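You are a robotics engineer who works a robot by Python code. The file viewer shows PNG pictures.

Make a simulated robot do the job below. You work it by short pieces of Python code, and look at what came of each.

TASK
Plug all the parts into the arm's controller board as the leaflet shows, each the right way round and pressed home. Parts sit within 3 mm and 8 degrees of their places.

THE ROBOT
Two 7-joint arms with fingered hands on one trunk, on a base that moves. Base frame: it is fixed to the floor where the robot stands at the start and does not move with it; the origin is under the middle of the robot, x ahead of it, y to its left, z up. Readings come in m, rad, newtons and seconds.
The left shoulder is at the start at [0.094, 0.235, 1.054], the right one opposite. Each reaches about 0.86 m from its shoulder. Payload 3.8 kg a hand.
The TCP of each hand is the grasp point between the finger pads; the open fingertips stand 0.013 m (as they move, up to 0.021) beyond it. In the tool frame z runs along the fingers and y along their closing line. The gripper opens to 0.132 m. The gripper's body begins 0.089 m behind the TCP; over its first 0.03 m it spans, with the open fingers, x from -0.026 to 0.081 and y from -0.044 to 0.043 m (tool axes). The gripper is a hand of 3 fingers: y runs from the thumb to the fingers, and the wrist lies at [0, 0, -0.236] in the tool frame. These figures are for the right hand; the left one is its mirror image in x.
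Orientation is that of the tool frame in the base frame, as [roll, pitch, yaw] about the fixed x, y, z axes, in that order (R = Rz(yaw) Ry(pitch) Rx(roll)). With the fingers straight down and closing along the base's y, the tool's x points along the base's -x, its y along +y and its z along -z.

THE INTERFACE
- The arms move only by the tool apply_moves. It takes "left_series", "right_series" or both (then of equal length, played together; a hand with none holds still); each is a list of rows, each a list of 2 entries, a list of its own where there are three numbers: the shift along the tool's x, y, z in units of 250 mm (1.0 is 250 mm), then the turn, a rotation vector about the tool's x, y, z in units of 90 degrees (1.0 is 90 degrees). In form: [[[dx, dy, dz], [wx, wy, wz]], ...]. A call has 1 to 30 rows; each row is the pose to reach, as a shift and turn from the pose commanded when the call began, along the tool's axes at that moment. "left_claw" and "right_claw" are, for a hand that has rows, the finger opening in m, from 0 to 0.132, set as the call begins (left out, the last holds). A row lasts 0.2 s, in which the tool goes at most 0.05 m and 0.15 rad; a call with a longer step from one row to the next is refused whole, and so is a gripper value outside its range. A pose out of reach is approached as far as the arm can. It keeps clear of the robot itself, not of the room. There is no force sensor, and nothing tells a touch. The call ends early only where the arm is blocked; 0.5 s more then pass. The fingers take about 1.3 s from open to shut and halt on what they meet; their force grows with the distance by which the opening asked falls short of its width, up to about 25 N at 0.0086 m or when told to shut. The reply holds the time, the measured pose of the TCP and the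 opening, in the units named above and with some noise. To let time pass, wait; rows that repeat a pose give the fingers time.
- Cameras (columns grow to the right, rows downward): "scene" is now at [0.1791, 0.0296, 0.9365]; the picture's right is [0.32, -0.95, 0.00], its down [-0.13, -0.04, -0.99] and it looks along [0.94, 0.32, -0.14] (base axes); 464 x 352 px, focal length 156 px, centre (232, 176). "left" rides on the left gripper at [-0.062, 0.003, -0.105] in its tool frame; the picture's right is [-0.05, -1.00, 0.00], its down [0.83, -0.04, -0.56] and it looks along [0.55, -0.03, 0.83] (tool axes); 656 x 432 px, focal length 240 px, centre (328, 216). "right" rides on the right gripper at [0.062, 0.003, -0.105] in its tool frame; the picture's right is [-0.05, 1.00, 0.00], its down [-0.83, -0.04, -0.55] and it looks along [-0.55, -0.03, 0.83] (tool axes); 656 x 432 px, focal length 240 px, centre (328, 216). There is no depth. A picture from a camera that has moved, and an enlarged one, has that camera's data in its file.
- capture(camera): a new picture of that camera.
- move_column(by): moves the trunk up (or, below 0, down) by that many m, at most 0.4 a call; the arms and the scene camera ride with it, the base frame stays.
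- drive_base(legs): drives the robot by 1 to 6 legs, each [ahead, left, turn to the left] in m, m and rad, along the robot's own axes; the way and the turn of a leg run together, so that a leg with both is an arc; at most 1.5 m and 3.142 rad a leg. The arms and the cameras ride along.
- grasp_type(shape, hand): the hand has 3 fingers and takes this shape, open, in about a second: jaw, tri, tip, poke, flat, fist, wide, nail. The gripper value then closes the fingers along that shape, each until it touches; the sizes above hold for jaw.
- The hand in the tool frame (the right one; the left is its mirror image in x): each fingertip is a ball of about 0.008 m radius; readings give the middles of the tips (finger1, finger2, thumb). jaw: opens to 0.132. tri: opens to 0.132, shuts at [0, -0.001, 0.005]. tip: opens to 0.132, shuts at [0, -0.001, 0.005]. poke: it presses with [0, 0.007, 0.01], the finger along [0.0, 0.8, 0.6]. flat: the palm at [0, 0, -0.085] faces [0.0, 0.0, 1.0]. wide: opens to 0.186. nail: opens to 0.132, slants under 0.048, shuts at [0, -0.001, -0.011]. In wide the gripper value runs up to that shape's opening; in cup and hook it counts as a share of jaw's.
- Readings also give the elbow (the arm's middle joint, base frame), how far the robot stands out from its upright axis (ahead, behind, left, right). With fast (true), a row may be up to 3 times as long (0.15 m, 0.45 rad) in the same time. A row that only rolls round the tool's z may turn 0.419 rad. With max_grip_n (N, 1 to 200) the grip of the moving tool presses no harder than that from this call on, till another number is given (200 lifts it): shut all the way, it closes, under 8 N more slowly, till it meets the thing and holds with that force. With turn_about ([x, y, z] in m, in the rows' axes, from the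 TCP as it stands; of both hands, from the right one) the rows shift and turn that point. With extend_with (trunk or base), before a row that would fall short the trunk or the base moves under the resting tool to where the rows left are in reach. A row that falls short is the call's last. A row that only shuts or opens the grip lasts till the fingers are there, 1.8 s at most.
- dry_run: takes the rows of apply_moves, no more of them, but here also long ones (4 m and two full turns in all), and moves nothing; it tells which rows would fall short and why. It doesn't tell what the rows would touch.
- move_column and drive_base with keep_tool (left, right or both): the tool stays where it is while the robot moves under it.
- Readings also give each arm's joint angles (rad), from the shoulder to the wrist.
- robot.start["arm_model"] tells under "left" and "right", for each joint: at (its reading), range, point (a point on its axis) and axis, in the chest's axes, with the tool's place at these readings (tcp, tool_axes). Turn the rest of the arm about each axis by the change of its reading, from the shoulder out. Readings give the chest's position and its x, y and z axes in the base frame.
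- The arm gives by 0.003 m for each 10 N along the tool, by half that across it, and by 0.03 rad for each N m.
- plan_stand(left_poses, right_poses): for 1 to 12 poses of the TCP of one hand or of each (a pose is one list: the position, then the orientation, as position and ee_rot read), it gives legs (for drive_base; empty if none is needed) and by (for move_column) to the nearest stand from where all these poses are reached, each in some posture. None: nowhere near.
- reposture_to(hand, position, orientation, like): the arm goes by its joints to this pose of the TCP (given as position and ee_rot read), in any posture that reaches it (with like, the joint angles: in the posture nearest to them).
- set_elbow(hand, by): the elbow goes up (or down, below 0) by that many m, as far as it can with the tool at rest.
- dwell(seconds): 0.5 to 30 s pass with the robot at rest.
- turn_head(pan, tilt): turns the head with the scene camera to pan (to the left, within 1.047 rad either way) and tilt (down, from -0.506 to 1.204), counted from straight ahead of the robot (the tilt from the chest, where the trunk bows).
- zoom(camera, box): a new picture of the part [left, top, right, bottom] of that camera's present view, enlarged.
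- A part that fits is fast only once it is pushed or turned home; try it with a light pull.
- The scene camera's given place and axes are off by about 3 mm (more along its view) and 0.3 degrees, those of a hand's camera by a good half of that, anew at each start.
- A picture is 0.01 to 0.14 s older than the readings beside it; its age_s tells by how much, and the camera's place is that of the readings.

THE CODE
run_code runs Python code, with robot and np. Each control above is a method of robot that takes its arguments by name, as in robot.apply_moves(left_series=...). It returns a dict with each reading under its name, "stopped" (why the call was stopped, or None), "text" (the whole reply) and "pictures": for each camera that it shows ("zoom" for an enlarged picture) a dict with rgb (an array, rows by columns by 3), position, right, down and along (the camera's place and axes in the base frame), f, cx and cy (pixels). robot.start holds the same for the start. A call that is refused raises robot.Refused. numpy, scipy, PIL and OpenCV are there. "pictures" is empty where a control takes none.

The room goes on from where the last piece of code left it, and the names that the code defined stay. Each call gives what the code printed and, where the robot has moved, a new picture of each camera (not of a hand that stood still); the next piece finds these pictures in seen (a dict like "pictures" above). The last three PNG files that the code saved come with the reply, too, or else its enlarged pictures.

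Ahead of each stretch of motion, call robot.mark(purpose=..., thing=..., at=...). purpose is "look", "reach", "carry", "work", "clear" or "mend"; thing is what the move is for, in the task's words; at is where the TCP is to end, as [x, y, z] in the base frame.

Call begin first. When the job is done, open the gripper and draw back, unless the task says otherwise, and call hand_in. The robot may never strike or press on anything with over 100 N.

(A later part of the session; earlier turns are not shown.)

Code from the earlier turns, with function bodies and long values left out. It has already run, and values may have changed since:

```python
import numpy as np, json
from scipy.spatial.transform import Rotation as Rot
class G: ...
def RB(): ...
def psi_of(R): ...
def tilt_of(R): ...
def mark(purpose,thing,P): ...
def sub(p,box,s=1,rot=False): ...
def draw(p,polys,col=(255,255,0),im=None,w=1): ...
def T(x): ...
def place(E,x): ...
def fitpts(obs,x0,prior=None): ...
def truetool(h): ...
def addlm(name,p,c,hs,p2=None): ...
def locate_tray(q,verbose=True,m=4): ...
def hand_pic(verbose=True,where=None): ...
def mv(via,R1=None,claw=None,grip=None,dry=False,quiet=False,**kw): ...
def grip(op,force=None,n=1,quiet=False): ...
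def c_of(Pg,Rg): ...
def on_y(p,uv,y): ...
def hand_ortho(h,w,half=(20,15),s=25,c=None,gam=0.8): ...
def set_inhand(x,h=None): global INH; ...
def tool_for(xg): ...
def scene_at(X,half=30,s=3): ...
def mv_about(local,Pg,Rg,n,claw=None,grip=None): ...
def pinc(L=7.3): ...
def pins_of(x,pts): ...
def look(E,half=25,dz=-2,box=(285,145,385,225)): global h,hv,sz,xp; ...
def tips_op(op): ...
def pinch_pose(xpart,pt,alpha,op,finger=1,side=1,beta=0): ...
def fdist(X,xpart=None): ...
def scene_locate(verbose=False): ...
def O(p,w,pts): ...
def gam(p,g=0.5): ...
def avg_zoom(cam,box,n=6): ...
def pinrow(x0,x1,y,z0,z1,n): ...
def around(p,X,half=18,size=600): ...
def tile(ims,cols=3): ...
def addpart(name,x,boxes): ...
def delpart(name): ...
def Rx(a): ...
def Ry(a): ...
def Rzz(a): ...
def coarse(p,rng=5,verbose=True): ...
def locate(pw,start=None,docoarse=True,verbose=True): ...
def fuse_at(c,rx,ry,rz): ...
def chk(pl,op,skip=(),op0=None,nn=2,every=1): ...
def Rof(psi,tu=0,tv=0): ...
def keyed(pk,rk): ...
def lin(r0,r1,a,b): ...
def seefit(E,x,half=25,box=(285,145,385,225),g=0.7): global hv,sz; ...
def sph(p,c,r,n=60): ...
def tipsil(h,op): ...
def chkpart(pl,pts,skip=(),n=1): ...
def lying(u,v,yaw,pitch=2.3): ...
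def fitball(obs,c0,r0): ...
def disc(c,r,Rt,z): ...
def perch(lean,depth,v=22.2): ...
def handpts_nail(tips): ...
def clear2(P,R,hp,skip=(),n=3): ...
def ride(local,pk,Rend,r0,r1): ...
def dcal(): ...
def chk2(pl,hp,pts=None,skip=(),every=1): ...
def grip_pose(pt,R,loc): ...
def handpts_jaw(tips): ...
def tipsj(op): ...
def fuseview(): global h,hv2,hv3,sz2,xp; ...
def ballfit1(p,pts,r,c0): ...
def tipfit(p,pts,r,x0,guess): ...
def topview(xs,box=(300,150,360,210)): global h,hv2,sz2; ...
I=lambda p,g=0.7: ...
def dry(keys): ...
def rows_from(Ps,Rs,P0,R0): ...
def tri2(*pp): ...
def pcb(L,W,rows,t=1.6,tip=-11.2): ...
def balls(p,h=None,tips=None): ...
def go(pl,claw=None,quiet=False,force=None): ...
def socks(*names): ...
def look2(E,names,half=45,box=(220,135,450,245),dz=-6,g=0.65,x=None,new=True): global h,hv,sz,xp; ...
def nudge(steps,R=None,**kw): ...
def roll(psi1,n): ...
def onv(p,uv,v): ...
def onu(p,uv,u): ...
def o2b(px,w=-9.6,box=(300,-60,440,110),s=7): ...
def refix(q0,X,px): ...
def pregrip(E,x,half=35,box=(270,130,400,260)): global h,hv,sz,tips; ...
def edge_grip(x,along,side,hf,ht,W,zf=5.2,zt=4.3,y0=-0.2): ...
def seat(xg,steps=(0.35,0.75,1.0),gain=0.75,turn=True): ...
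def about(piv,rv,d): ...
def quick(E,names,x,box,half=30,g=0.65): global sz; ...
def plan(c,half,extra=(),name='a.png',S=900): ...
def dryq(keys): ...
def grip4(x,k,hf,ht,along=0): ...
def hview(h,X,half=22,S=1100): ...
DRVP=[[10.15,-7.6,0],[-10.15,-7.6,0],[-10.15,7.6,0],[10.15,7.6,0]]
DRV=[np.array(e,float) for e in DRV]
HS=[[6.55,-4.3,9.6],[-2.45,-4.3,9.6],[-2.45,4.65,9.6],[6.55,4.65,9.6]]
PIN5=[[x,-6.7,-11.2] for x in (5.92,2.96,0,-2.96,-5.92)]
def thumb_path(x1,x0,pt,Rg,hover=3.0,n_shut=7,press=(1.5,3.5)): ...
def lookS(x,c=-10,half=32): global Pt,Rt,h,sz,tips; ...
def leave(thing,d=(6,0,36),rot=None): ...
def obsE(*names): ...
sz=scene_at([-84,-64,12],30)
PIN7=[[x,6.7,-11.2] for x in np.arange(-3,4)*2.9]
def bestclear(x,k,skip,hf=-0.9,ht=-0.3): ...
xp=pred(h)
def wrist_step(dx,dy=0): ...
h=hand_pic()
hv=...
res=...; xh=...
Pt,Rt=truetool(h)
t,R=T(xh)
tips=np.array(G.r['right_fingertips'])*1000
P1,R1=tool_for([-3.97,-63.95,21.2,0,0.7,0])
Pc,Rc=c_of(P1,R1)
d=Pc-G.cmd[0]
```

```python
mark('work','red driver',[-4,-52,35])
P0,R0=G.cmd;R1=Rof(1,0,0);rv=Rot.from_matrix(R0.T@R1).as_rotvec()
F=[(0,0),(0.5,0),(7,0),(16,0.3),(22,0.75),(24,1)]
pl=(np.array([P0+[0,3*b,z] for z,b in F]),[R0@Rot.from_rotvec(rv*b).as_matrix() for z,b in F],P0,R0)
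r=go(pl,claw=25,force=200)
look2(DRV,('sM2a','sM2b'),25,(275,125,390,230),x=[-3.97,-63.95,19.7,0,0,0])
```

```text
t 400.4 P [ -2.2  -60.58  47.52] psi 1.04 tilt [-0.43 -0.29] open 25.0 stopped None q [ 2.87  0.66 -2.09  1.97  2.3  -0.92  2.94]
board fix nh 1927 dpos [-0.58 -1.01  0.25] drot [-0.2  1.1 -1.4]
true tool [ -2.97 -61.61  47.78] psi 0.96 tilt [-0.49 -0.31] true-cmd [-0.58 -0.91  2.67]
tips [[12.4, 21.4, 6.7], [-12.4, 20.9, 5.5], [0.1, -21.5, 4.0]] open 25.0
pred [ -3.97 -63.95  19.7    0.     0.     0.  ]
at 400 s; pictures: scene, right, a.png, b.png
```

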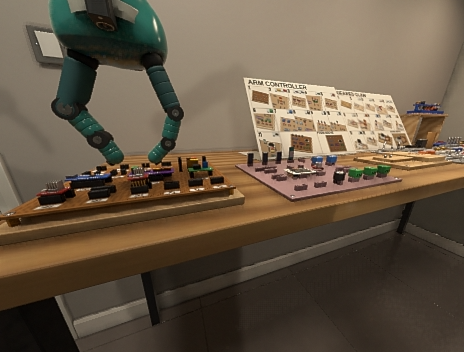

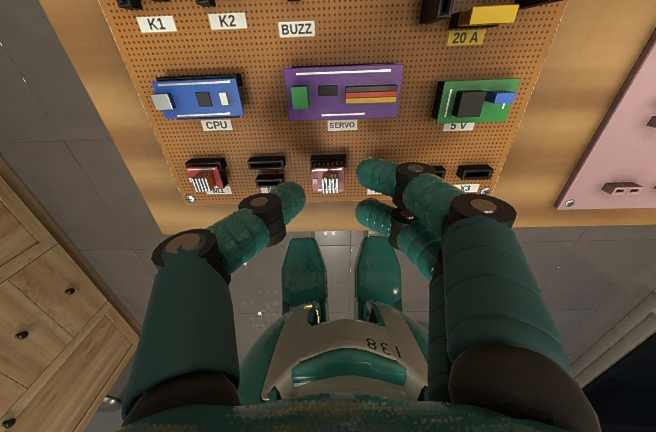

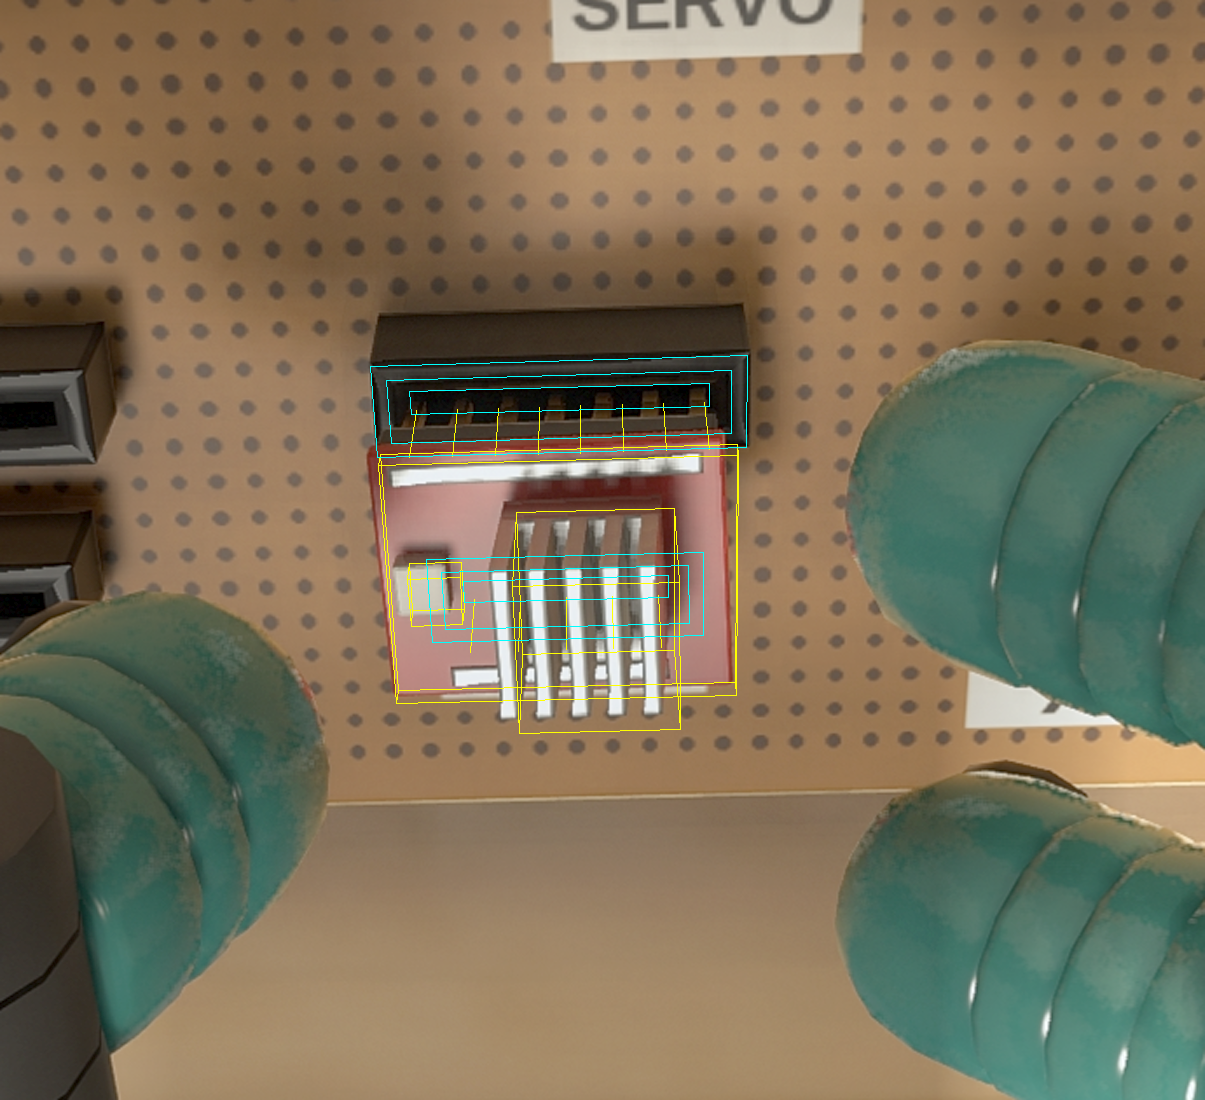

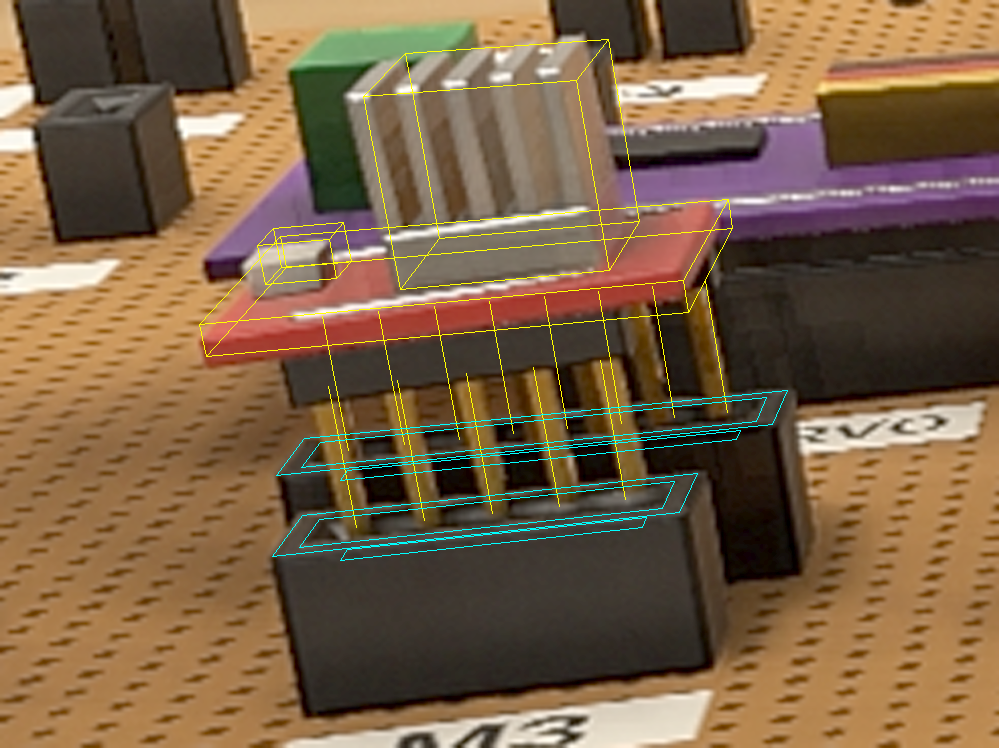

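```python
x1,res=fitpts([(hv,HS+DRVP[1:],[(660,713),(501,718),(491,573),(656,567),(395,698),(368,462),(724,443)]),
 (sz,[HS[1],HS[0],HS[3],DRVP[1],DRVP[0],DRVP[3]],[(346,95),(557,68),(582,35),(198,336),(680,277),(711,200)])],xp);print(x1.round(2),np.round(res,2))
t,R=T(x1);print((np.array([[0,-6.35,-11.2],[0,6.35,-11.2]])@R.T+t).round(2))
Rg=Rof(1,0,0);NAIL=np.array([-11.7,0.5,12.9]);Pc_=t+R@np.array([0.6,0,9.6])-Rg@NAIL
SHUT=np.array([[11.7,0.9,3.8],[-11.7,0.9,3.8],[0,-1.3,2.0]])
print(Pc_,clear2(Pc_-[0,0,9],Rg,handpts_jaw(SHUT),n=3))
P0,R0=G.cmd;a=Pc_-dcal()+[0,0,2.5]
Ps=[P0+(np.r_[a[:2],P0[2]]-P0)*f for f in (0.15,0.4,0.65,0.85,1,1)]+[np.r_[a[:2],(P0[2]+a[2])/2],a]
r=go((np.array(Ps),[Rg]*len(Ps),P0,R0),claw=0)
def lookF(x,E=DRV,half=30,dz=3,which=1,box=(275,140,390,245)):
    global h,hv,sz,Pt,Rt,tips,NL
    h=hand_pic();Pt,Rt=truetool(h);tips=np.array(G.r['right_fingertips'])*1000;NL=Pt+Rt@np.array([11.7*(1-2*which),tips[which][1]-0.5,tips[which][2]+9.1]);print(tips.round(1).tolist(),'finger nail',NL.round(2))
    scene_locate();sz=scene_at(np.array(x[:3],float)+[0,0,dz],half)
    draw(sz,[np.array([NL-[0,0,1],NL+[0,0,1]]),np.array([NL-[1,0,0],NL+[1,0,0]])],col=(255,0,0),im=draw(gam(sz,0.65),place(E,x))).save('a.png')
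    hv=sub(h,box,min(1600/(box[2]-box[0]),1100/(box[3]-box[1]))/6);draw(gam(hv,0.65),place(E,x)).save('b.png')
lookF(x1)
```

```text
[ -4.58 -63.54  19.46  -1.61  -3.03   2.22] [ 0.23  0.08  0.12  0.1  -0.07 -0.06  0.02 -0.09 -0.12  0.09 -0.17 -0.14 -0.06  0.07  0.07  0.3   0.13  0.29  0.18  0.15 -0.15  0.05 -0.18 -0.53 -0.   -0.25]
[[ -3.74 -70.18   8.46]
 [ -4.21 -57.49   8.11]]
[ -5.2002 -51.5822  41.9782] [(9.5, 'pur.0', 'f1n'), (11.2, 'sM2a', 'f2n'), (11.4, 'sM2b', 'f2n')]
t 402.4 P [ -4.75 -50.57  43.82] psi 0.87 tilt [-0.37 -0.35] open 0.0 stopped None q [ 2.86  0.65 -2.11  1.94  2.31 -0.92  2.91]
board fix nh 1970 dpos [ 0.15 -0.79  0.14] drot [-0.3  2.7  1.2]
true tool [ -4.81 -51.39  43.97] psi 0.94 tilt [-0.53 -0.36] true-cmd [-0.19 -0.72  2.16]
[[11.5, 0.8, 3.8], [-12.2, 2.1, 2.9], [0.4, -0.5, 1.4]] finger nail [ -3.13 -63.14  32.03]
at 402 s; pictures: scene, right, a.png, b.png
```

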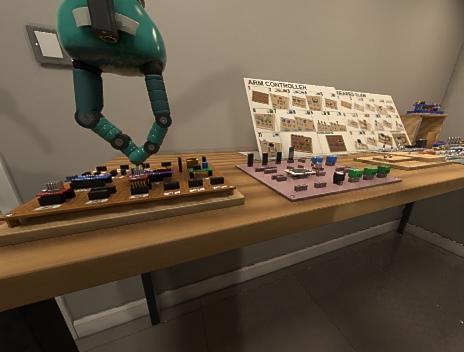

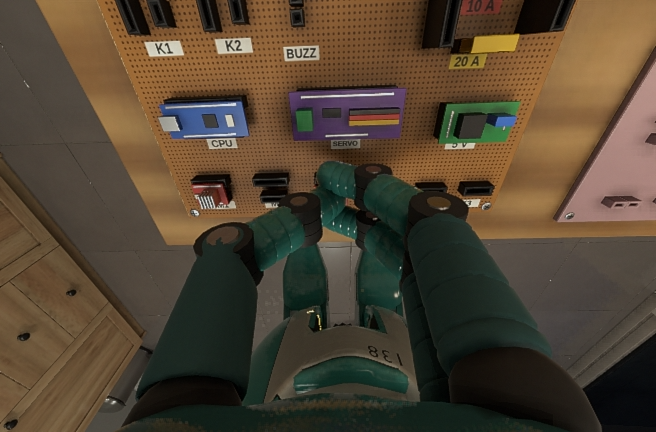

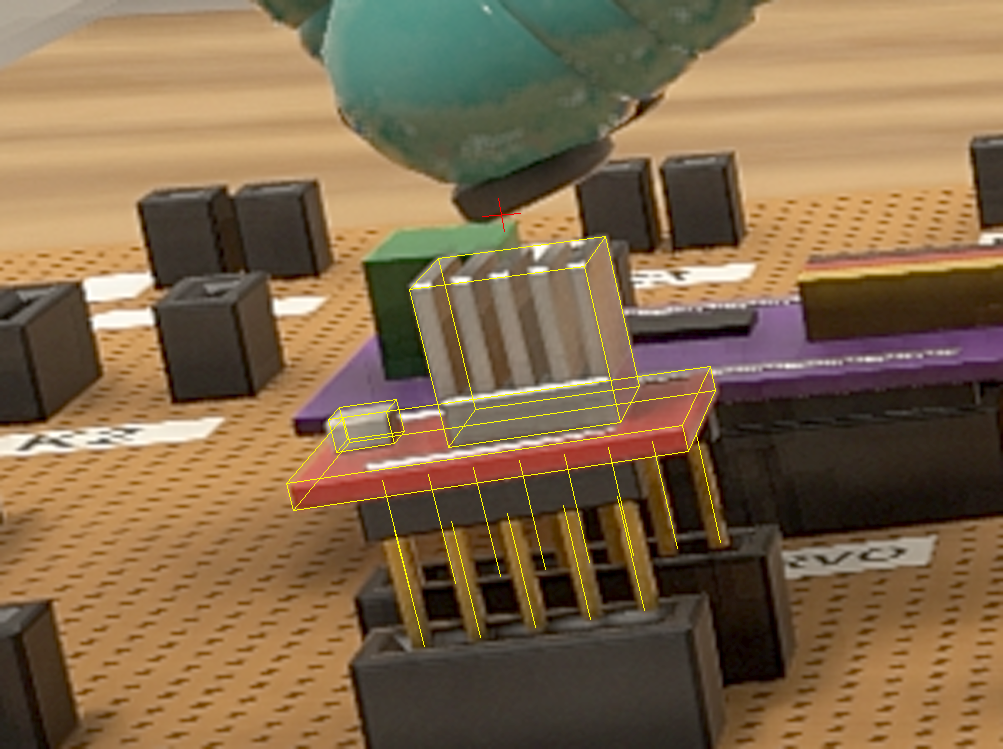

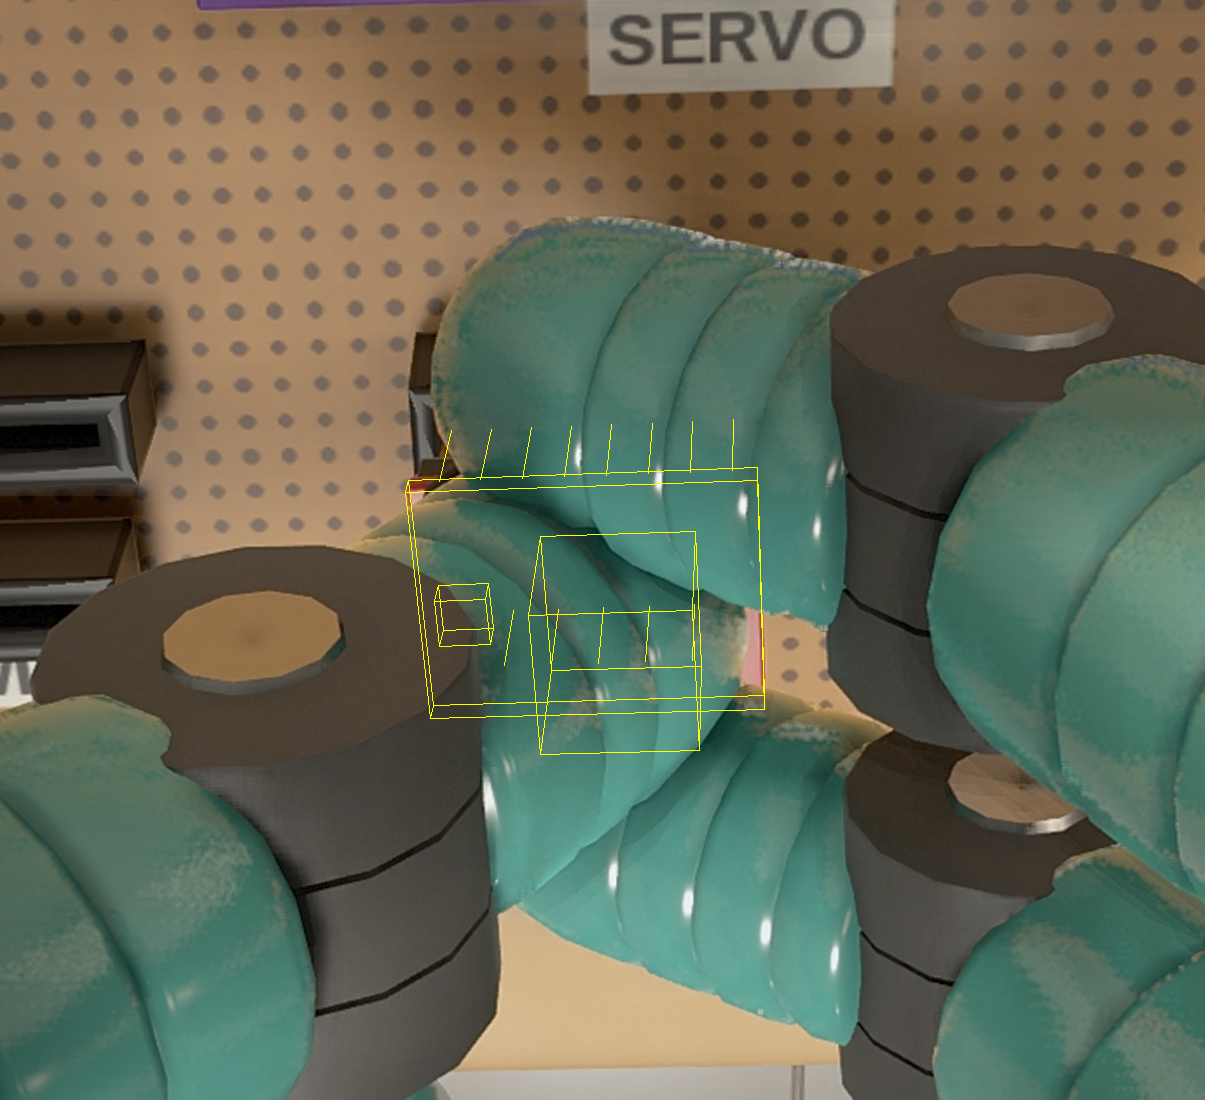

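```python
r=nudge([(0,-0.2,-1.8),(0,-0.3,-3.2),(0.7,-0.5,-4.0),(1.1,-0.6,-5.5),(1.1,-0.6,-7.5)])
lookF([-3.97,-63.95,18,0,0,0])
```

```text
t 403.6 P [ -3.93 -50.02  38.62] psi 0.87 tilt [-0.49 -0.41] open 0.0 stopped None q [ 2.85  0.64 -2.11  1.94  2.3  -0.9   2.92]
board fix nh 1905 dpos [ 0.23 -2.34  0.53] drot [1.2 2.4 0.9]
true tool [ -3.9  -52.24  39.08] psi 0.92 tilt [-0.62 -0.34] true-cmd [-0.39 -0.96  4.77]
[[11.5, 0.8, 3.8], [-11.8, 1.2, 2.9], [0.4, -0.5, 1.4]] finger nail [ -3.15 -64.    27.14]
at 404 s; pictures: scene, right, a.png, b.png
```

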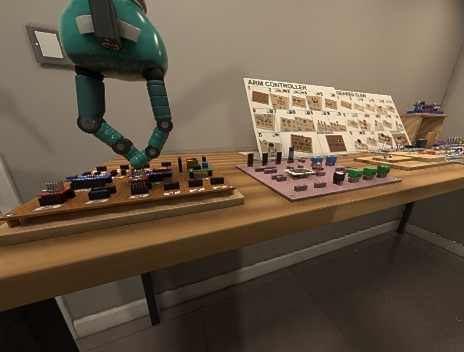

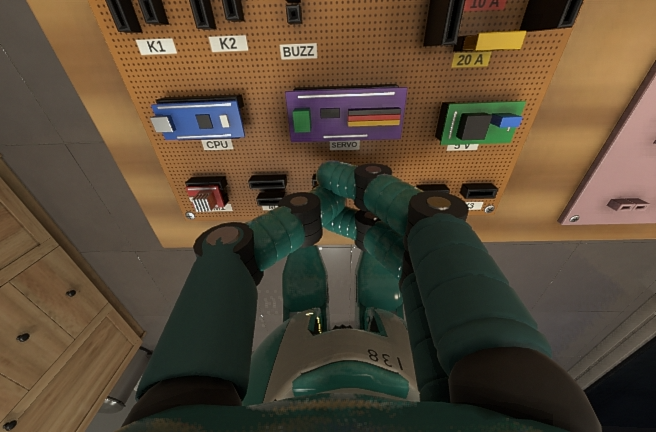

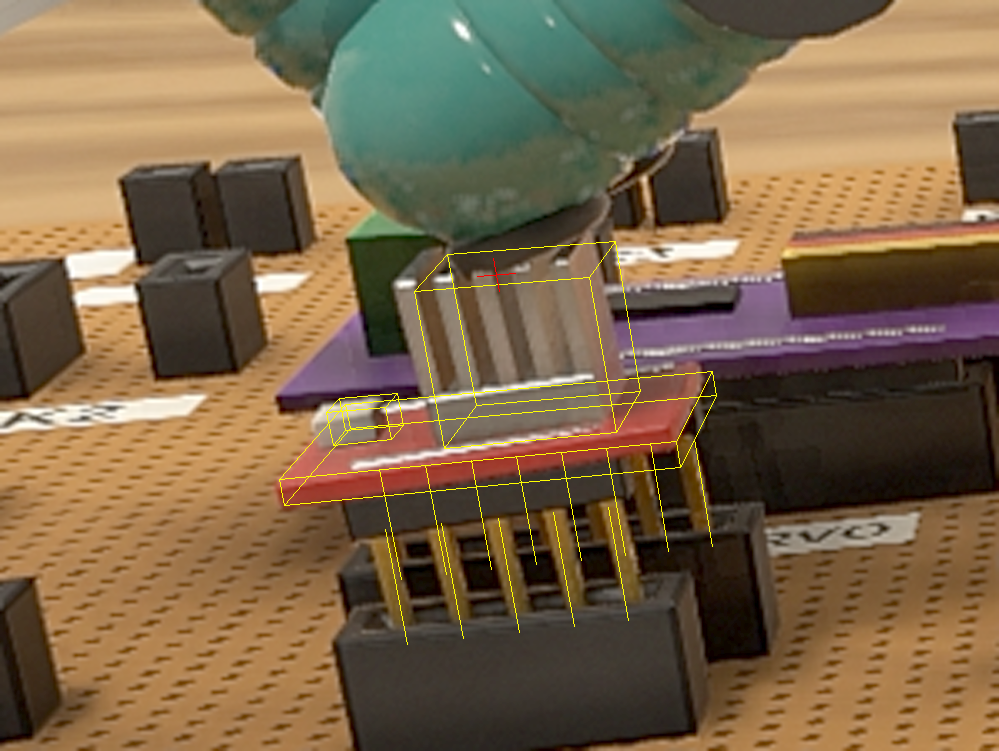

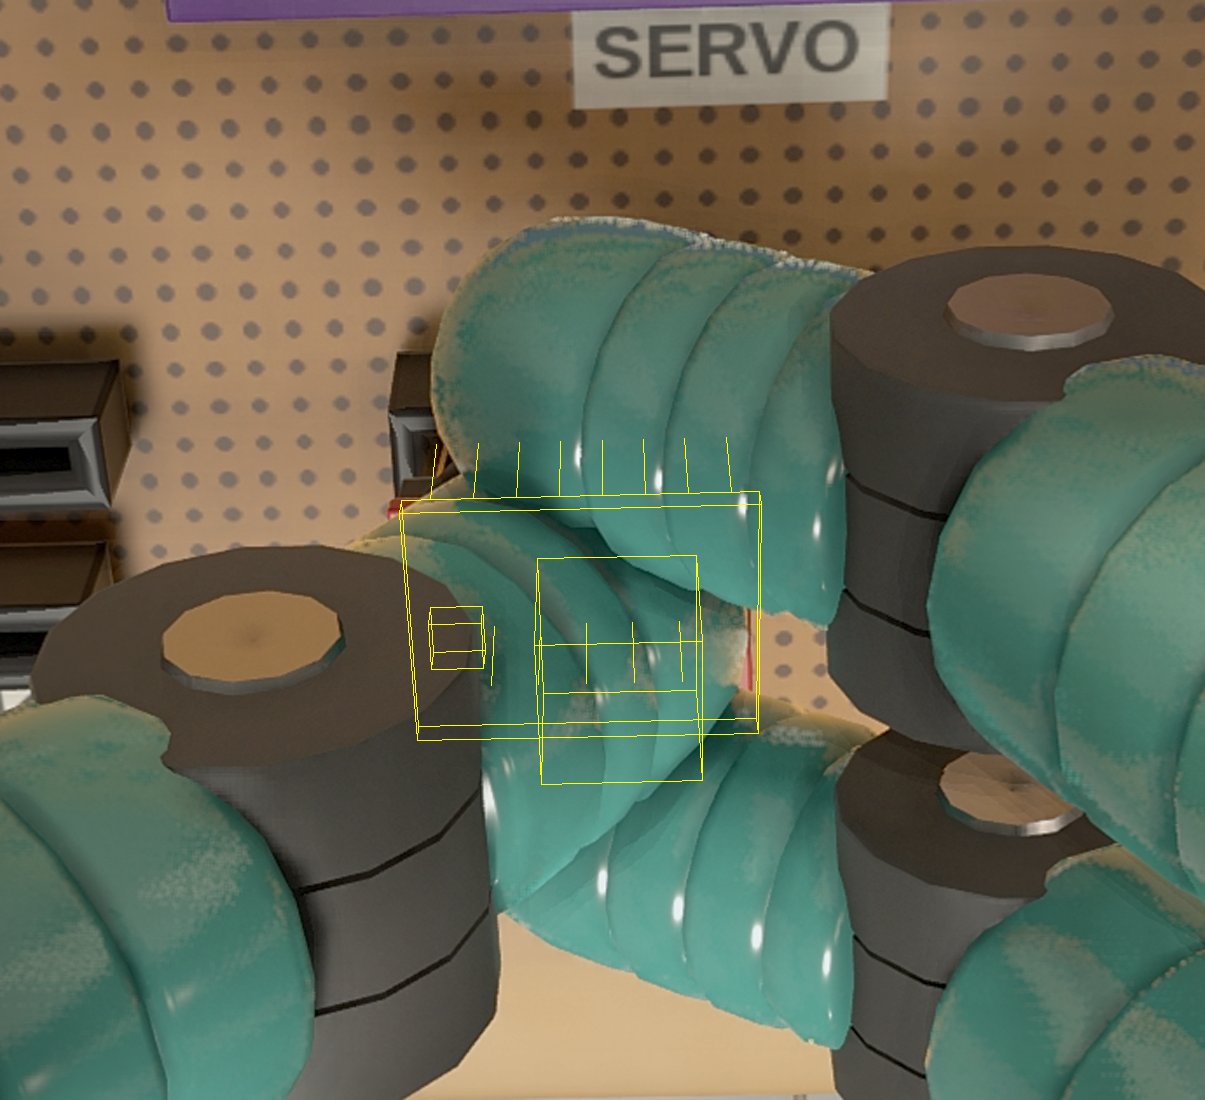

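```python
r=nudge([(0.8,0,-0.8),(1.3,0,-2.5),(1.5,0,-4.5),(1.5,0,-6.3)])
lookF([-3.97,-63.95,15,0,0,0])
```

```text
t 404.6 P [ -4.3  -49.07  35.42] psi 0.81 tilt [-0.72 -0.3 ] open 0.0 stopped None q [ 2.84  0.64 -2.12  1.95  2.29 -0.89  2.92]
board fix nh 1870 dpos [ 0.54 -3.21 -0.05] drot [-0.4  1.   1. ]
true tool [ -3.81 -52.32  35.39] psi 0.87 tilt [-0.78 -0.32] true-cmd [-1.79 -1.04  7.38]
[[11.5, 0.8, 3.8], [-11.8, -0.7, 1.2], [0.4, -0.5, 1.4]] finger nail [ -4.97 -64.09  25.17]
at 405 s; pictures: scene, right, a.png, b.png
```

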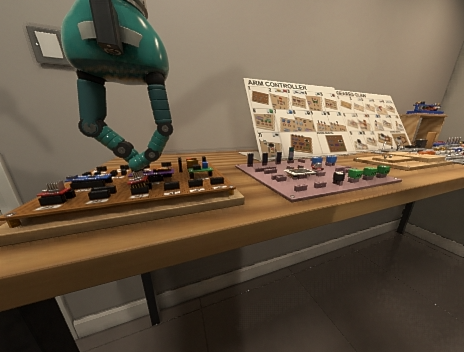

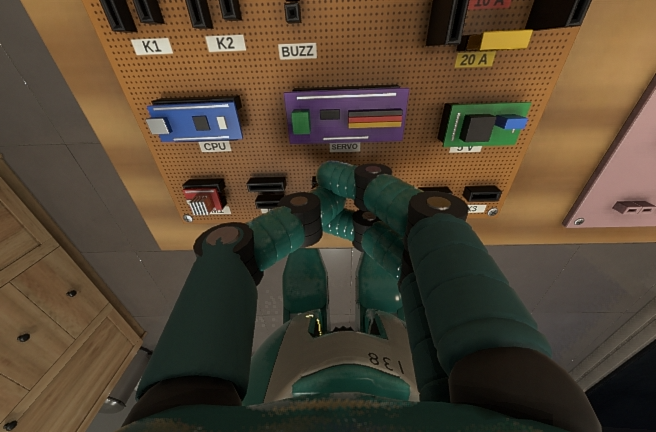

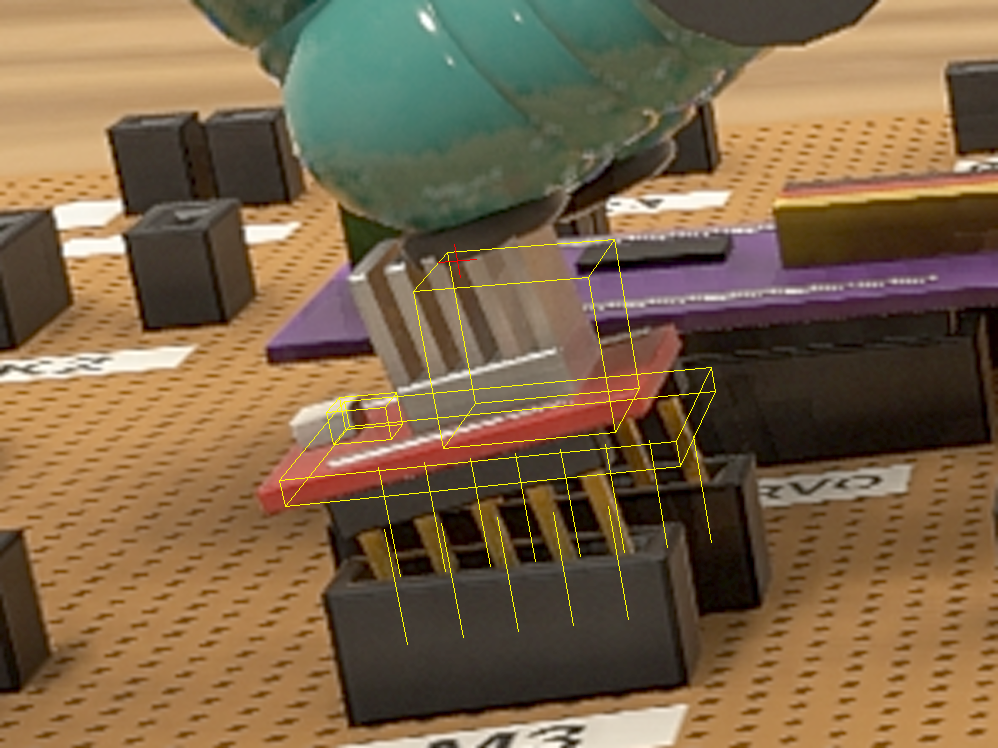

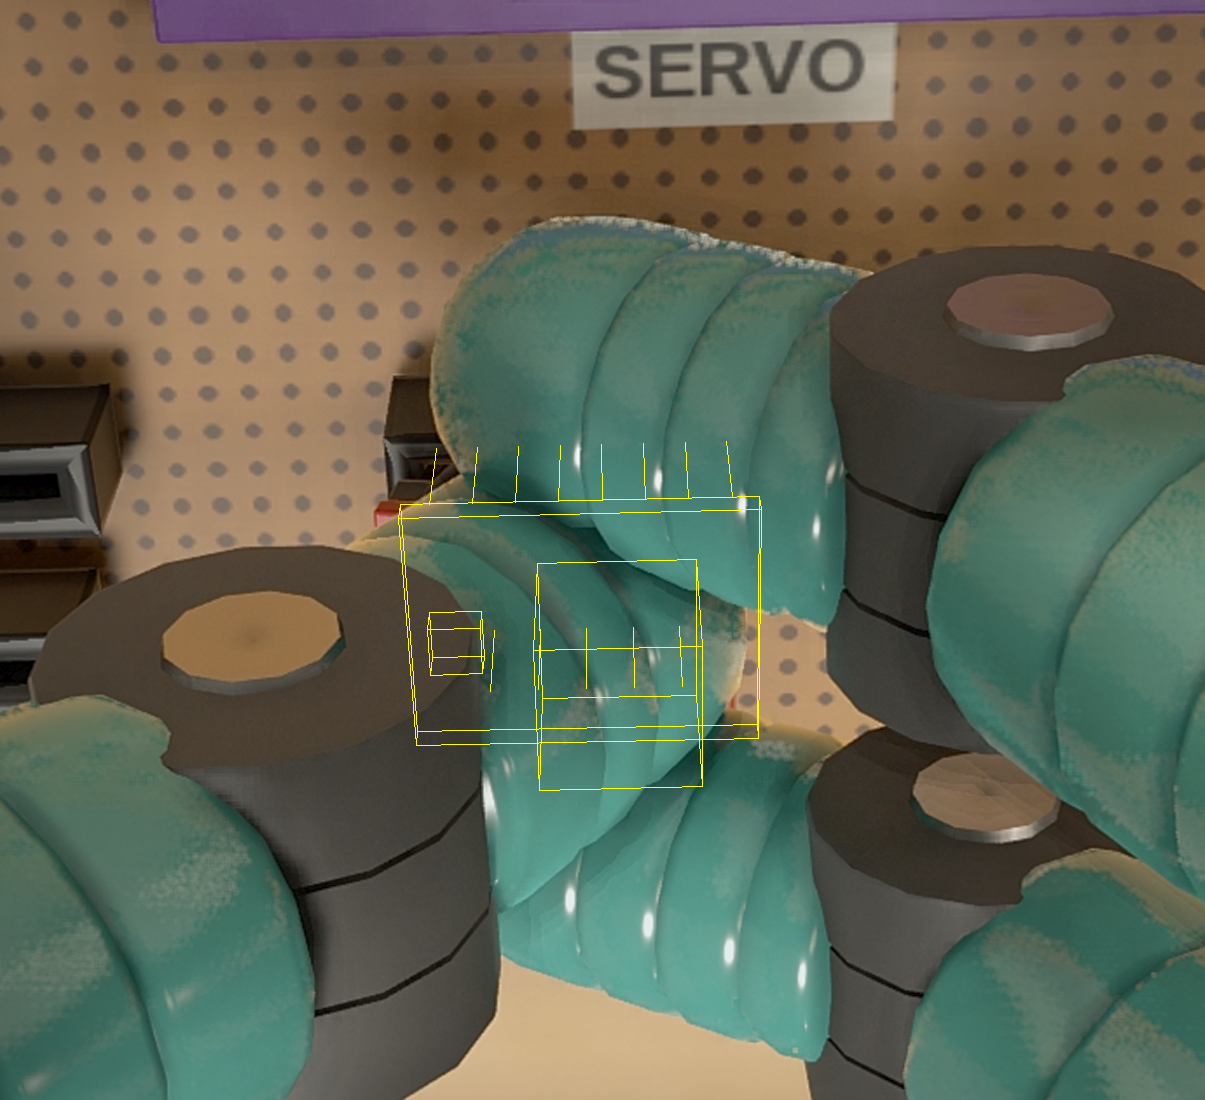

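```python
r=nudge([(1.5,0,0.5),(3.0,0,0.5),(3.4,0,-1.2),(3.4,0,-2.6)])
lookF([-3.97,-63.95,13.5,0,0,0])
```

```text
t 405.9 P [ -1.25 -50.27  32.02] psi 0.75 tilt [-0.83 -0.35] open 0.0 stopped None q [ 2.84  0.65 -2.12  1.96  2.28 -0.88  2.93]
board fix nh 1855 dpos [-0.14 -1.99  1.39] drot [-0.   0.5  1.4]
true tool [ -1.36 -52.26  33.41] psi 0.83 tilt [-0.86 -0.36] true-cmd [-2.74 -0.99  8.  ]
[[11.5, 0.8, 3.8], [-11.2, -3.9, 0.5], [0.4, -0.5, 1.4]] finger nail [ -5.73 -64.09  23.95]
at 406 s; pictures: scene, a.png, b.png
```

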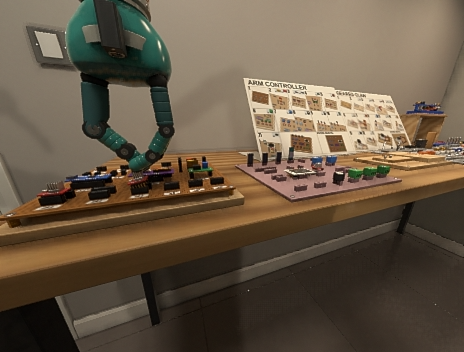

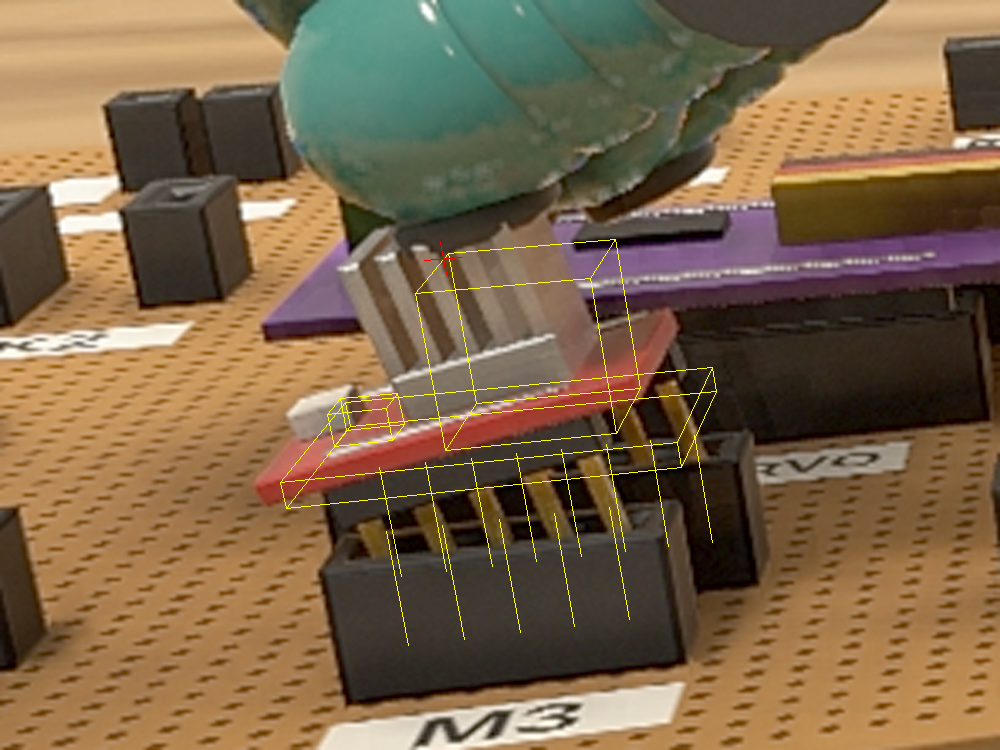

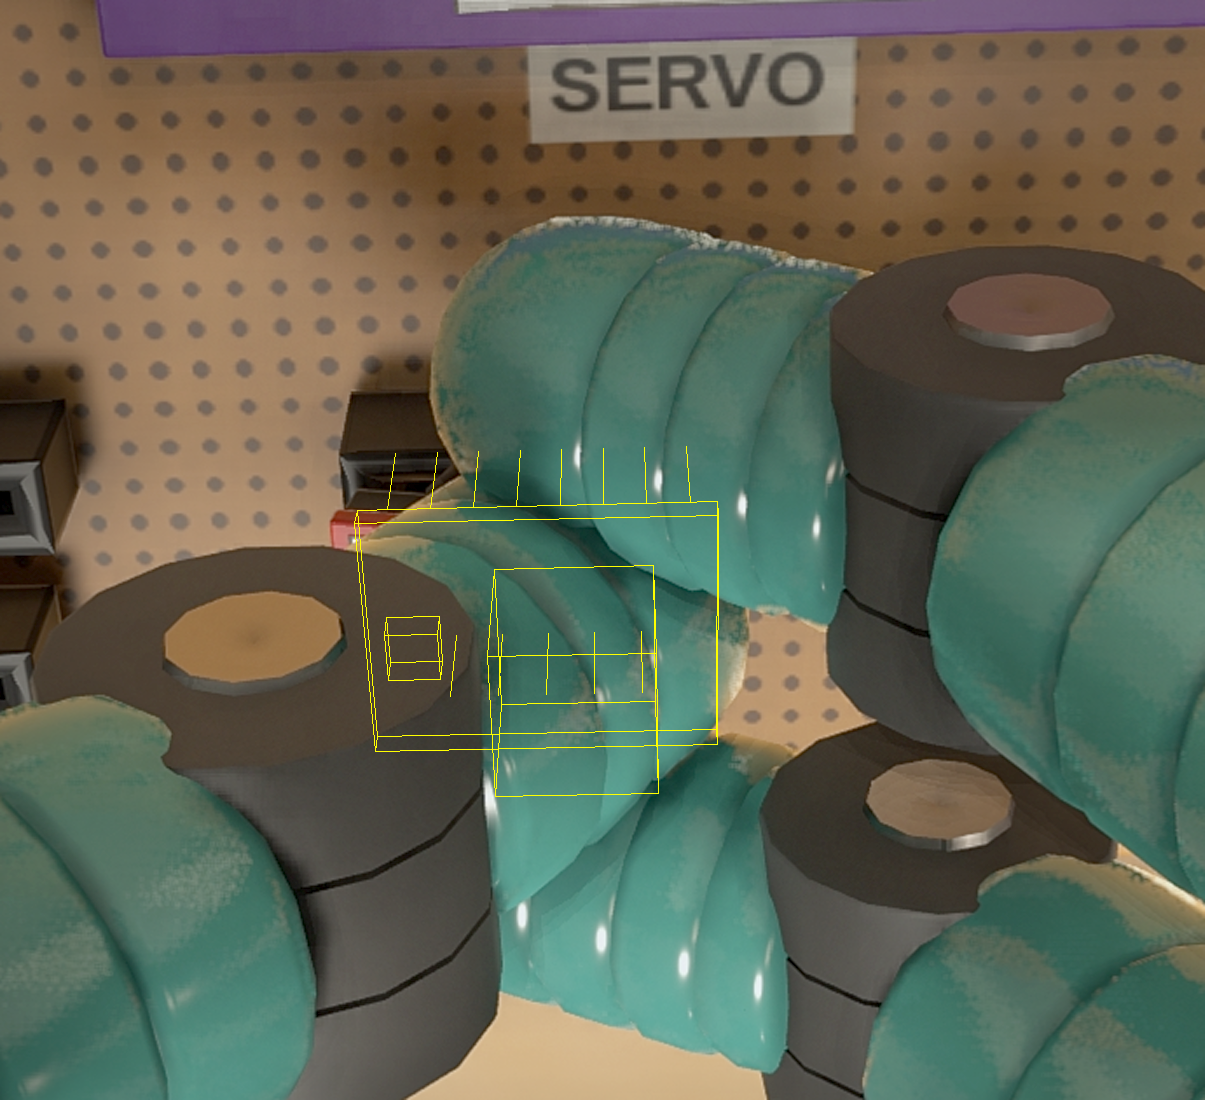

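```python
r=nudge([(0.3,0,1.8),(1.0,0,3.4),(1.8,0,3.6)])
lookF([-3.97,-63.95,15,0,0,0])
```

```text
t 406.8 P [  1.06 -50.68  33.32] psi 0.81 tilt [-0.77 -0.35] open 0.0 stopped None q [ 2.84  0.65 -2.12  1.96  2.28 -0.89  2.92]
board fix nh 1853 dpos [-0.45 -1.23  0.48] drot [-1.1  1.3  0.1]
true tool [  0.48 -52.02  33.87] psi 0.82 tilt [-0.85 -0.42] true-cmd [-2.7  -0.75  4.86]
[[11.5, 0.8, 3.8], [-12.5, -3.7, -0.6], [0.4, -0.5, 1.4]] finger nail [ -3.67 -63.84  25.51]
at 407 s; pictures: scene, a.png, b.png
```

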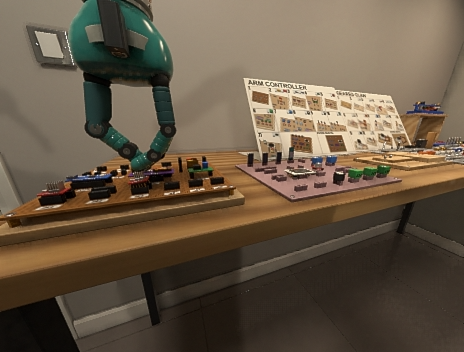

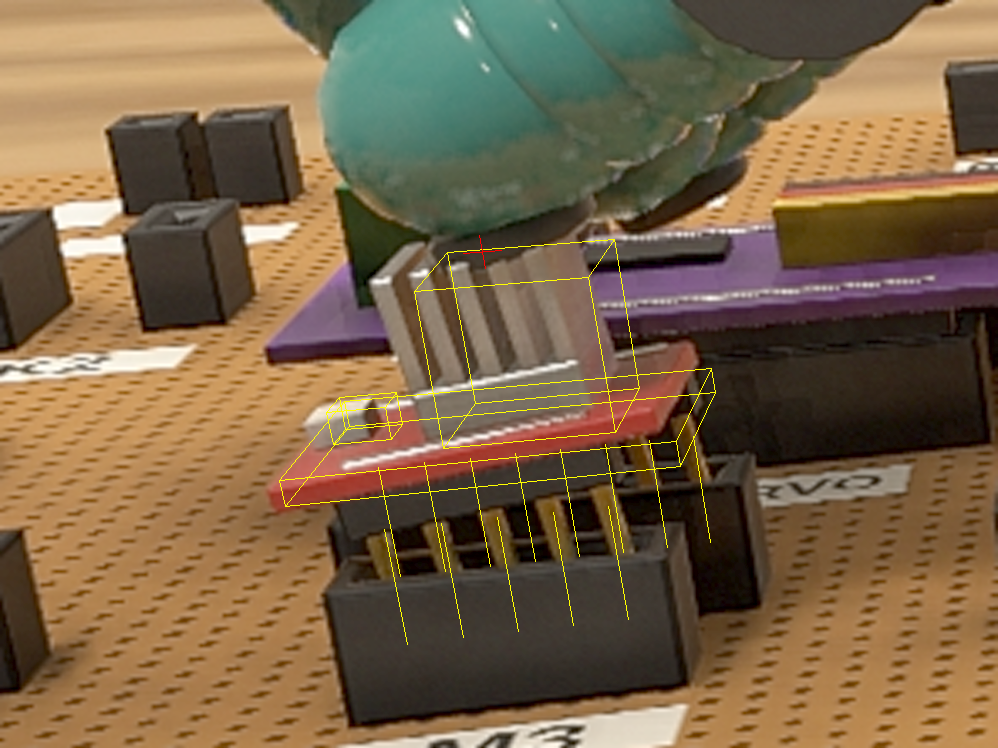

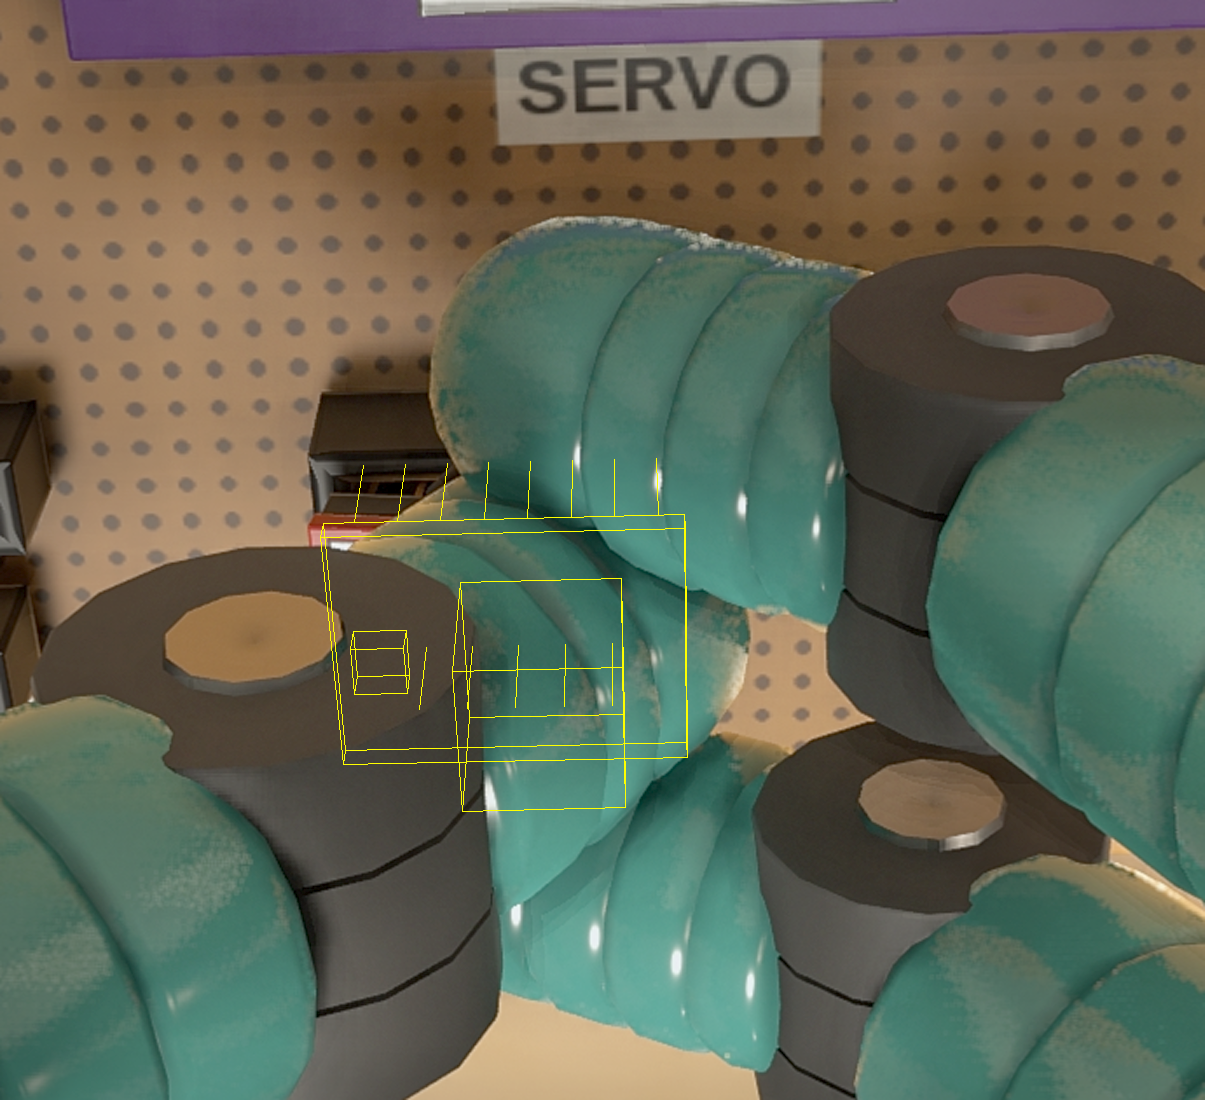

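```python
r=nudge([(1.5,0,0),(2.8,0,-0.3),(3.0,0,-2.5),(3.2,0,-4.8)])
lookF([-3.97,-63.95,13.5,0,0,0])
```

```text
t 407.9 P [  6.59 -50.43  32.22] psi 0.75 tilt [-0.66 -0.41] open 0.0 stopped None q [ 2.84  0.66 -2.13  1.97  2.27 -0.88  2.92]
board fix nh 1815 dpos [-0.34 -1.73 -0.33] drot [-0.2  1.8  1.5]
true tool [  6.15 -52.18  31.9 ] psi 0.84 tilt [-0.76 -0.42] true-cmd [-0.23 -0.91  7.69]
[[11.5, 0.8, 3.8], [-12.5, -3.7, -0.6], [0.4, -0.5, 1.4]] finger nail [  2.01 -64.01  23.54]
at 408 s; pictures: scene, right, a.png, b.png
```

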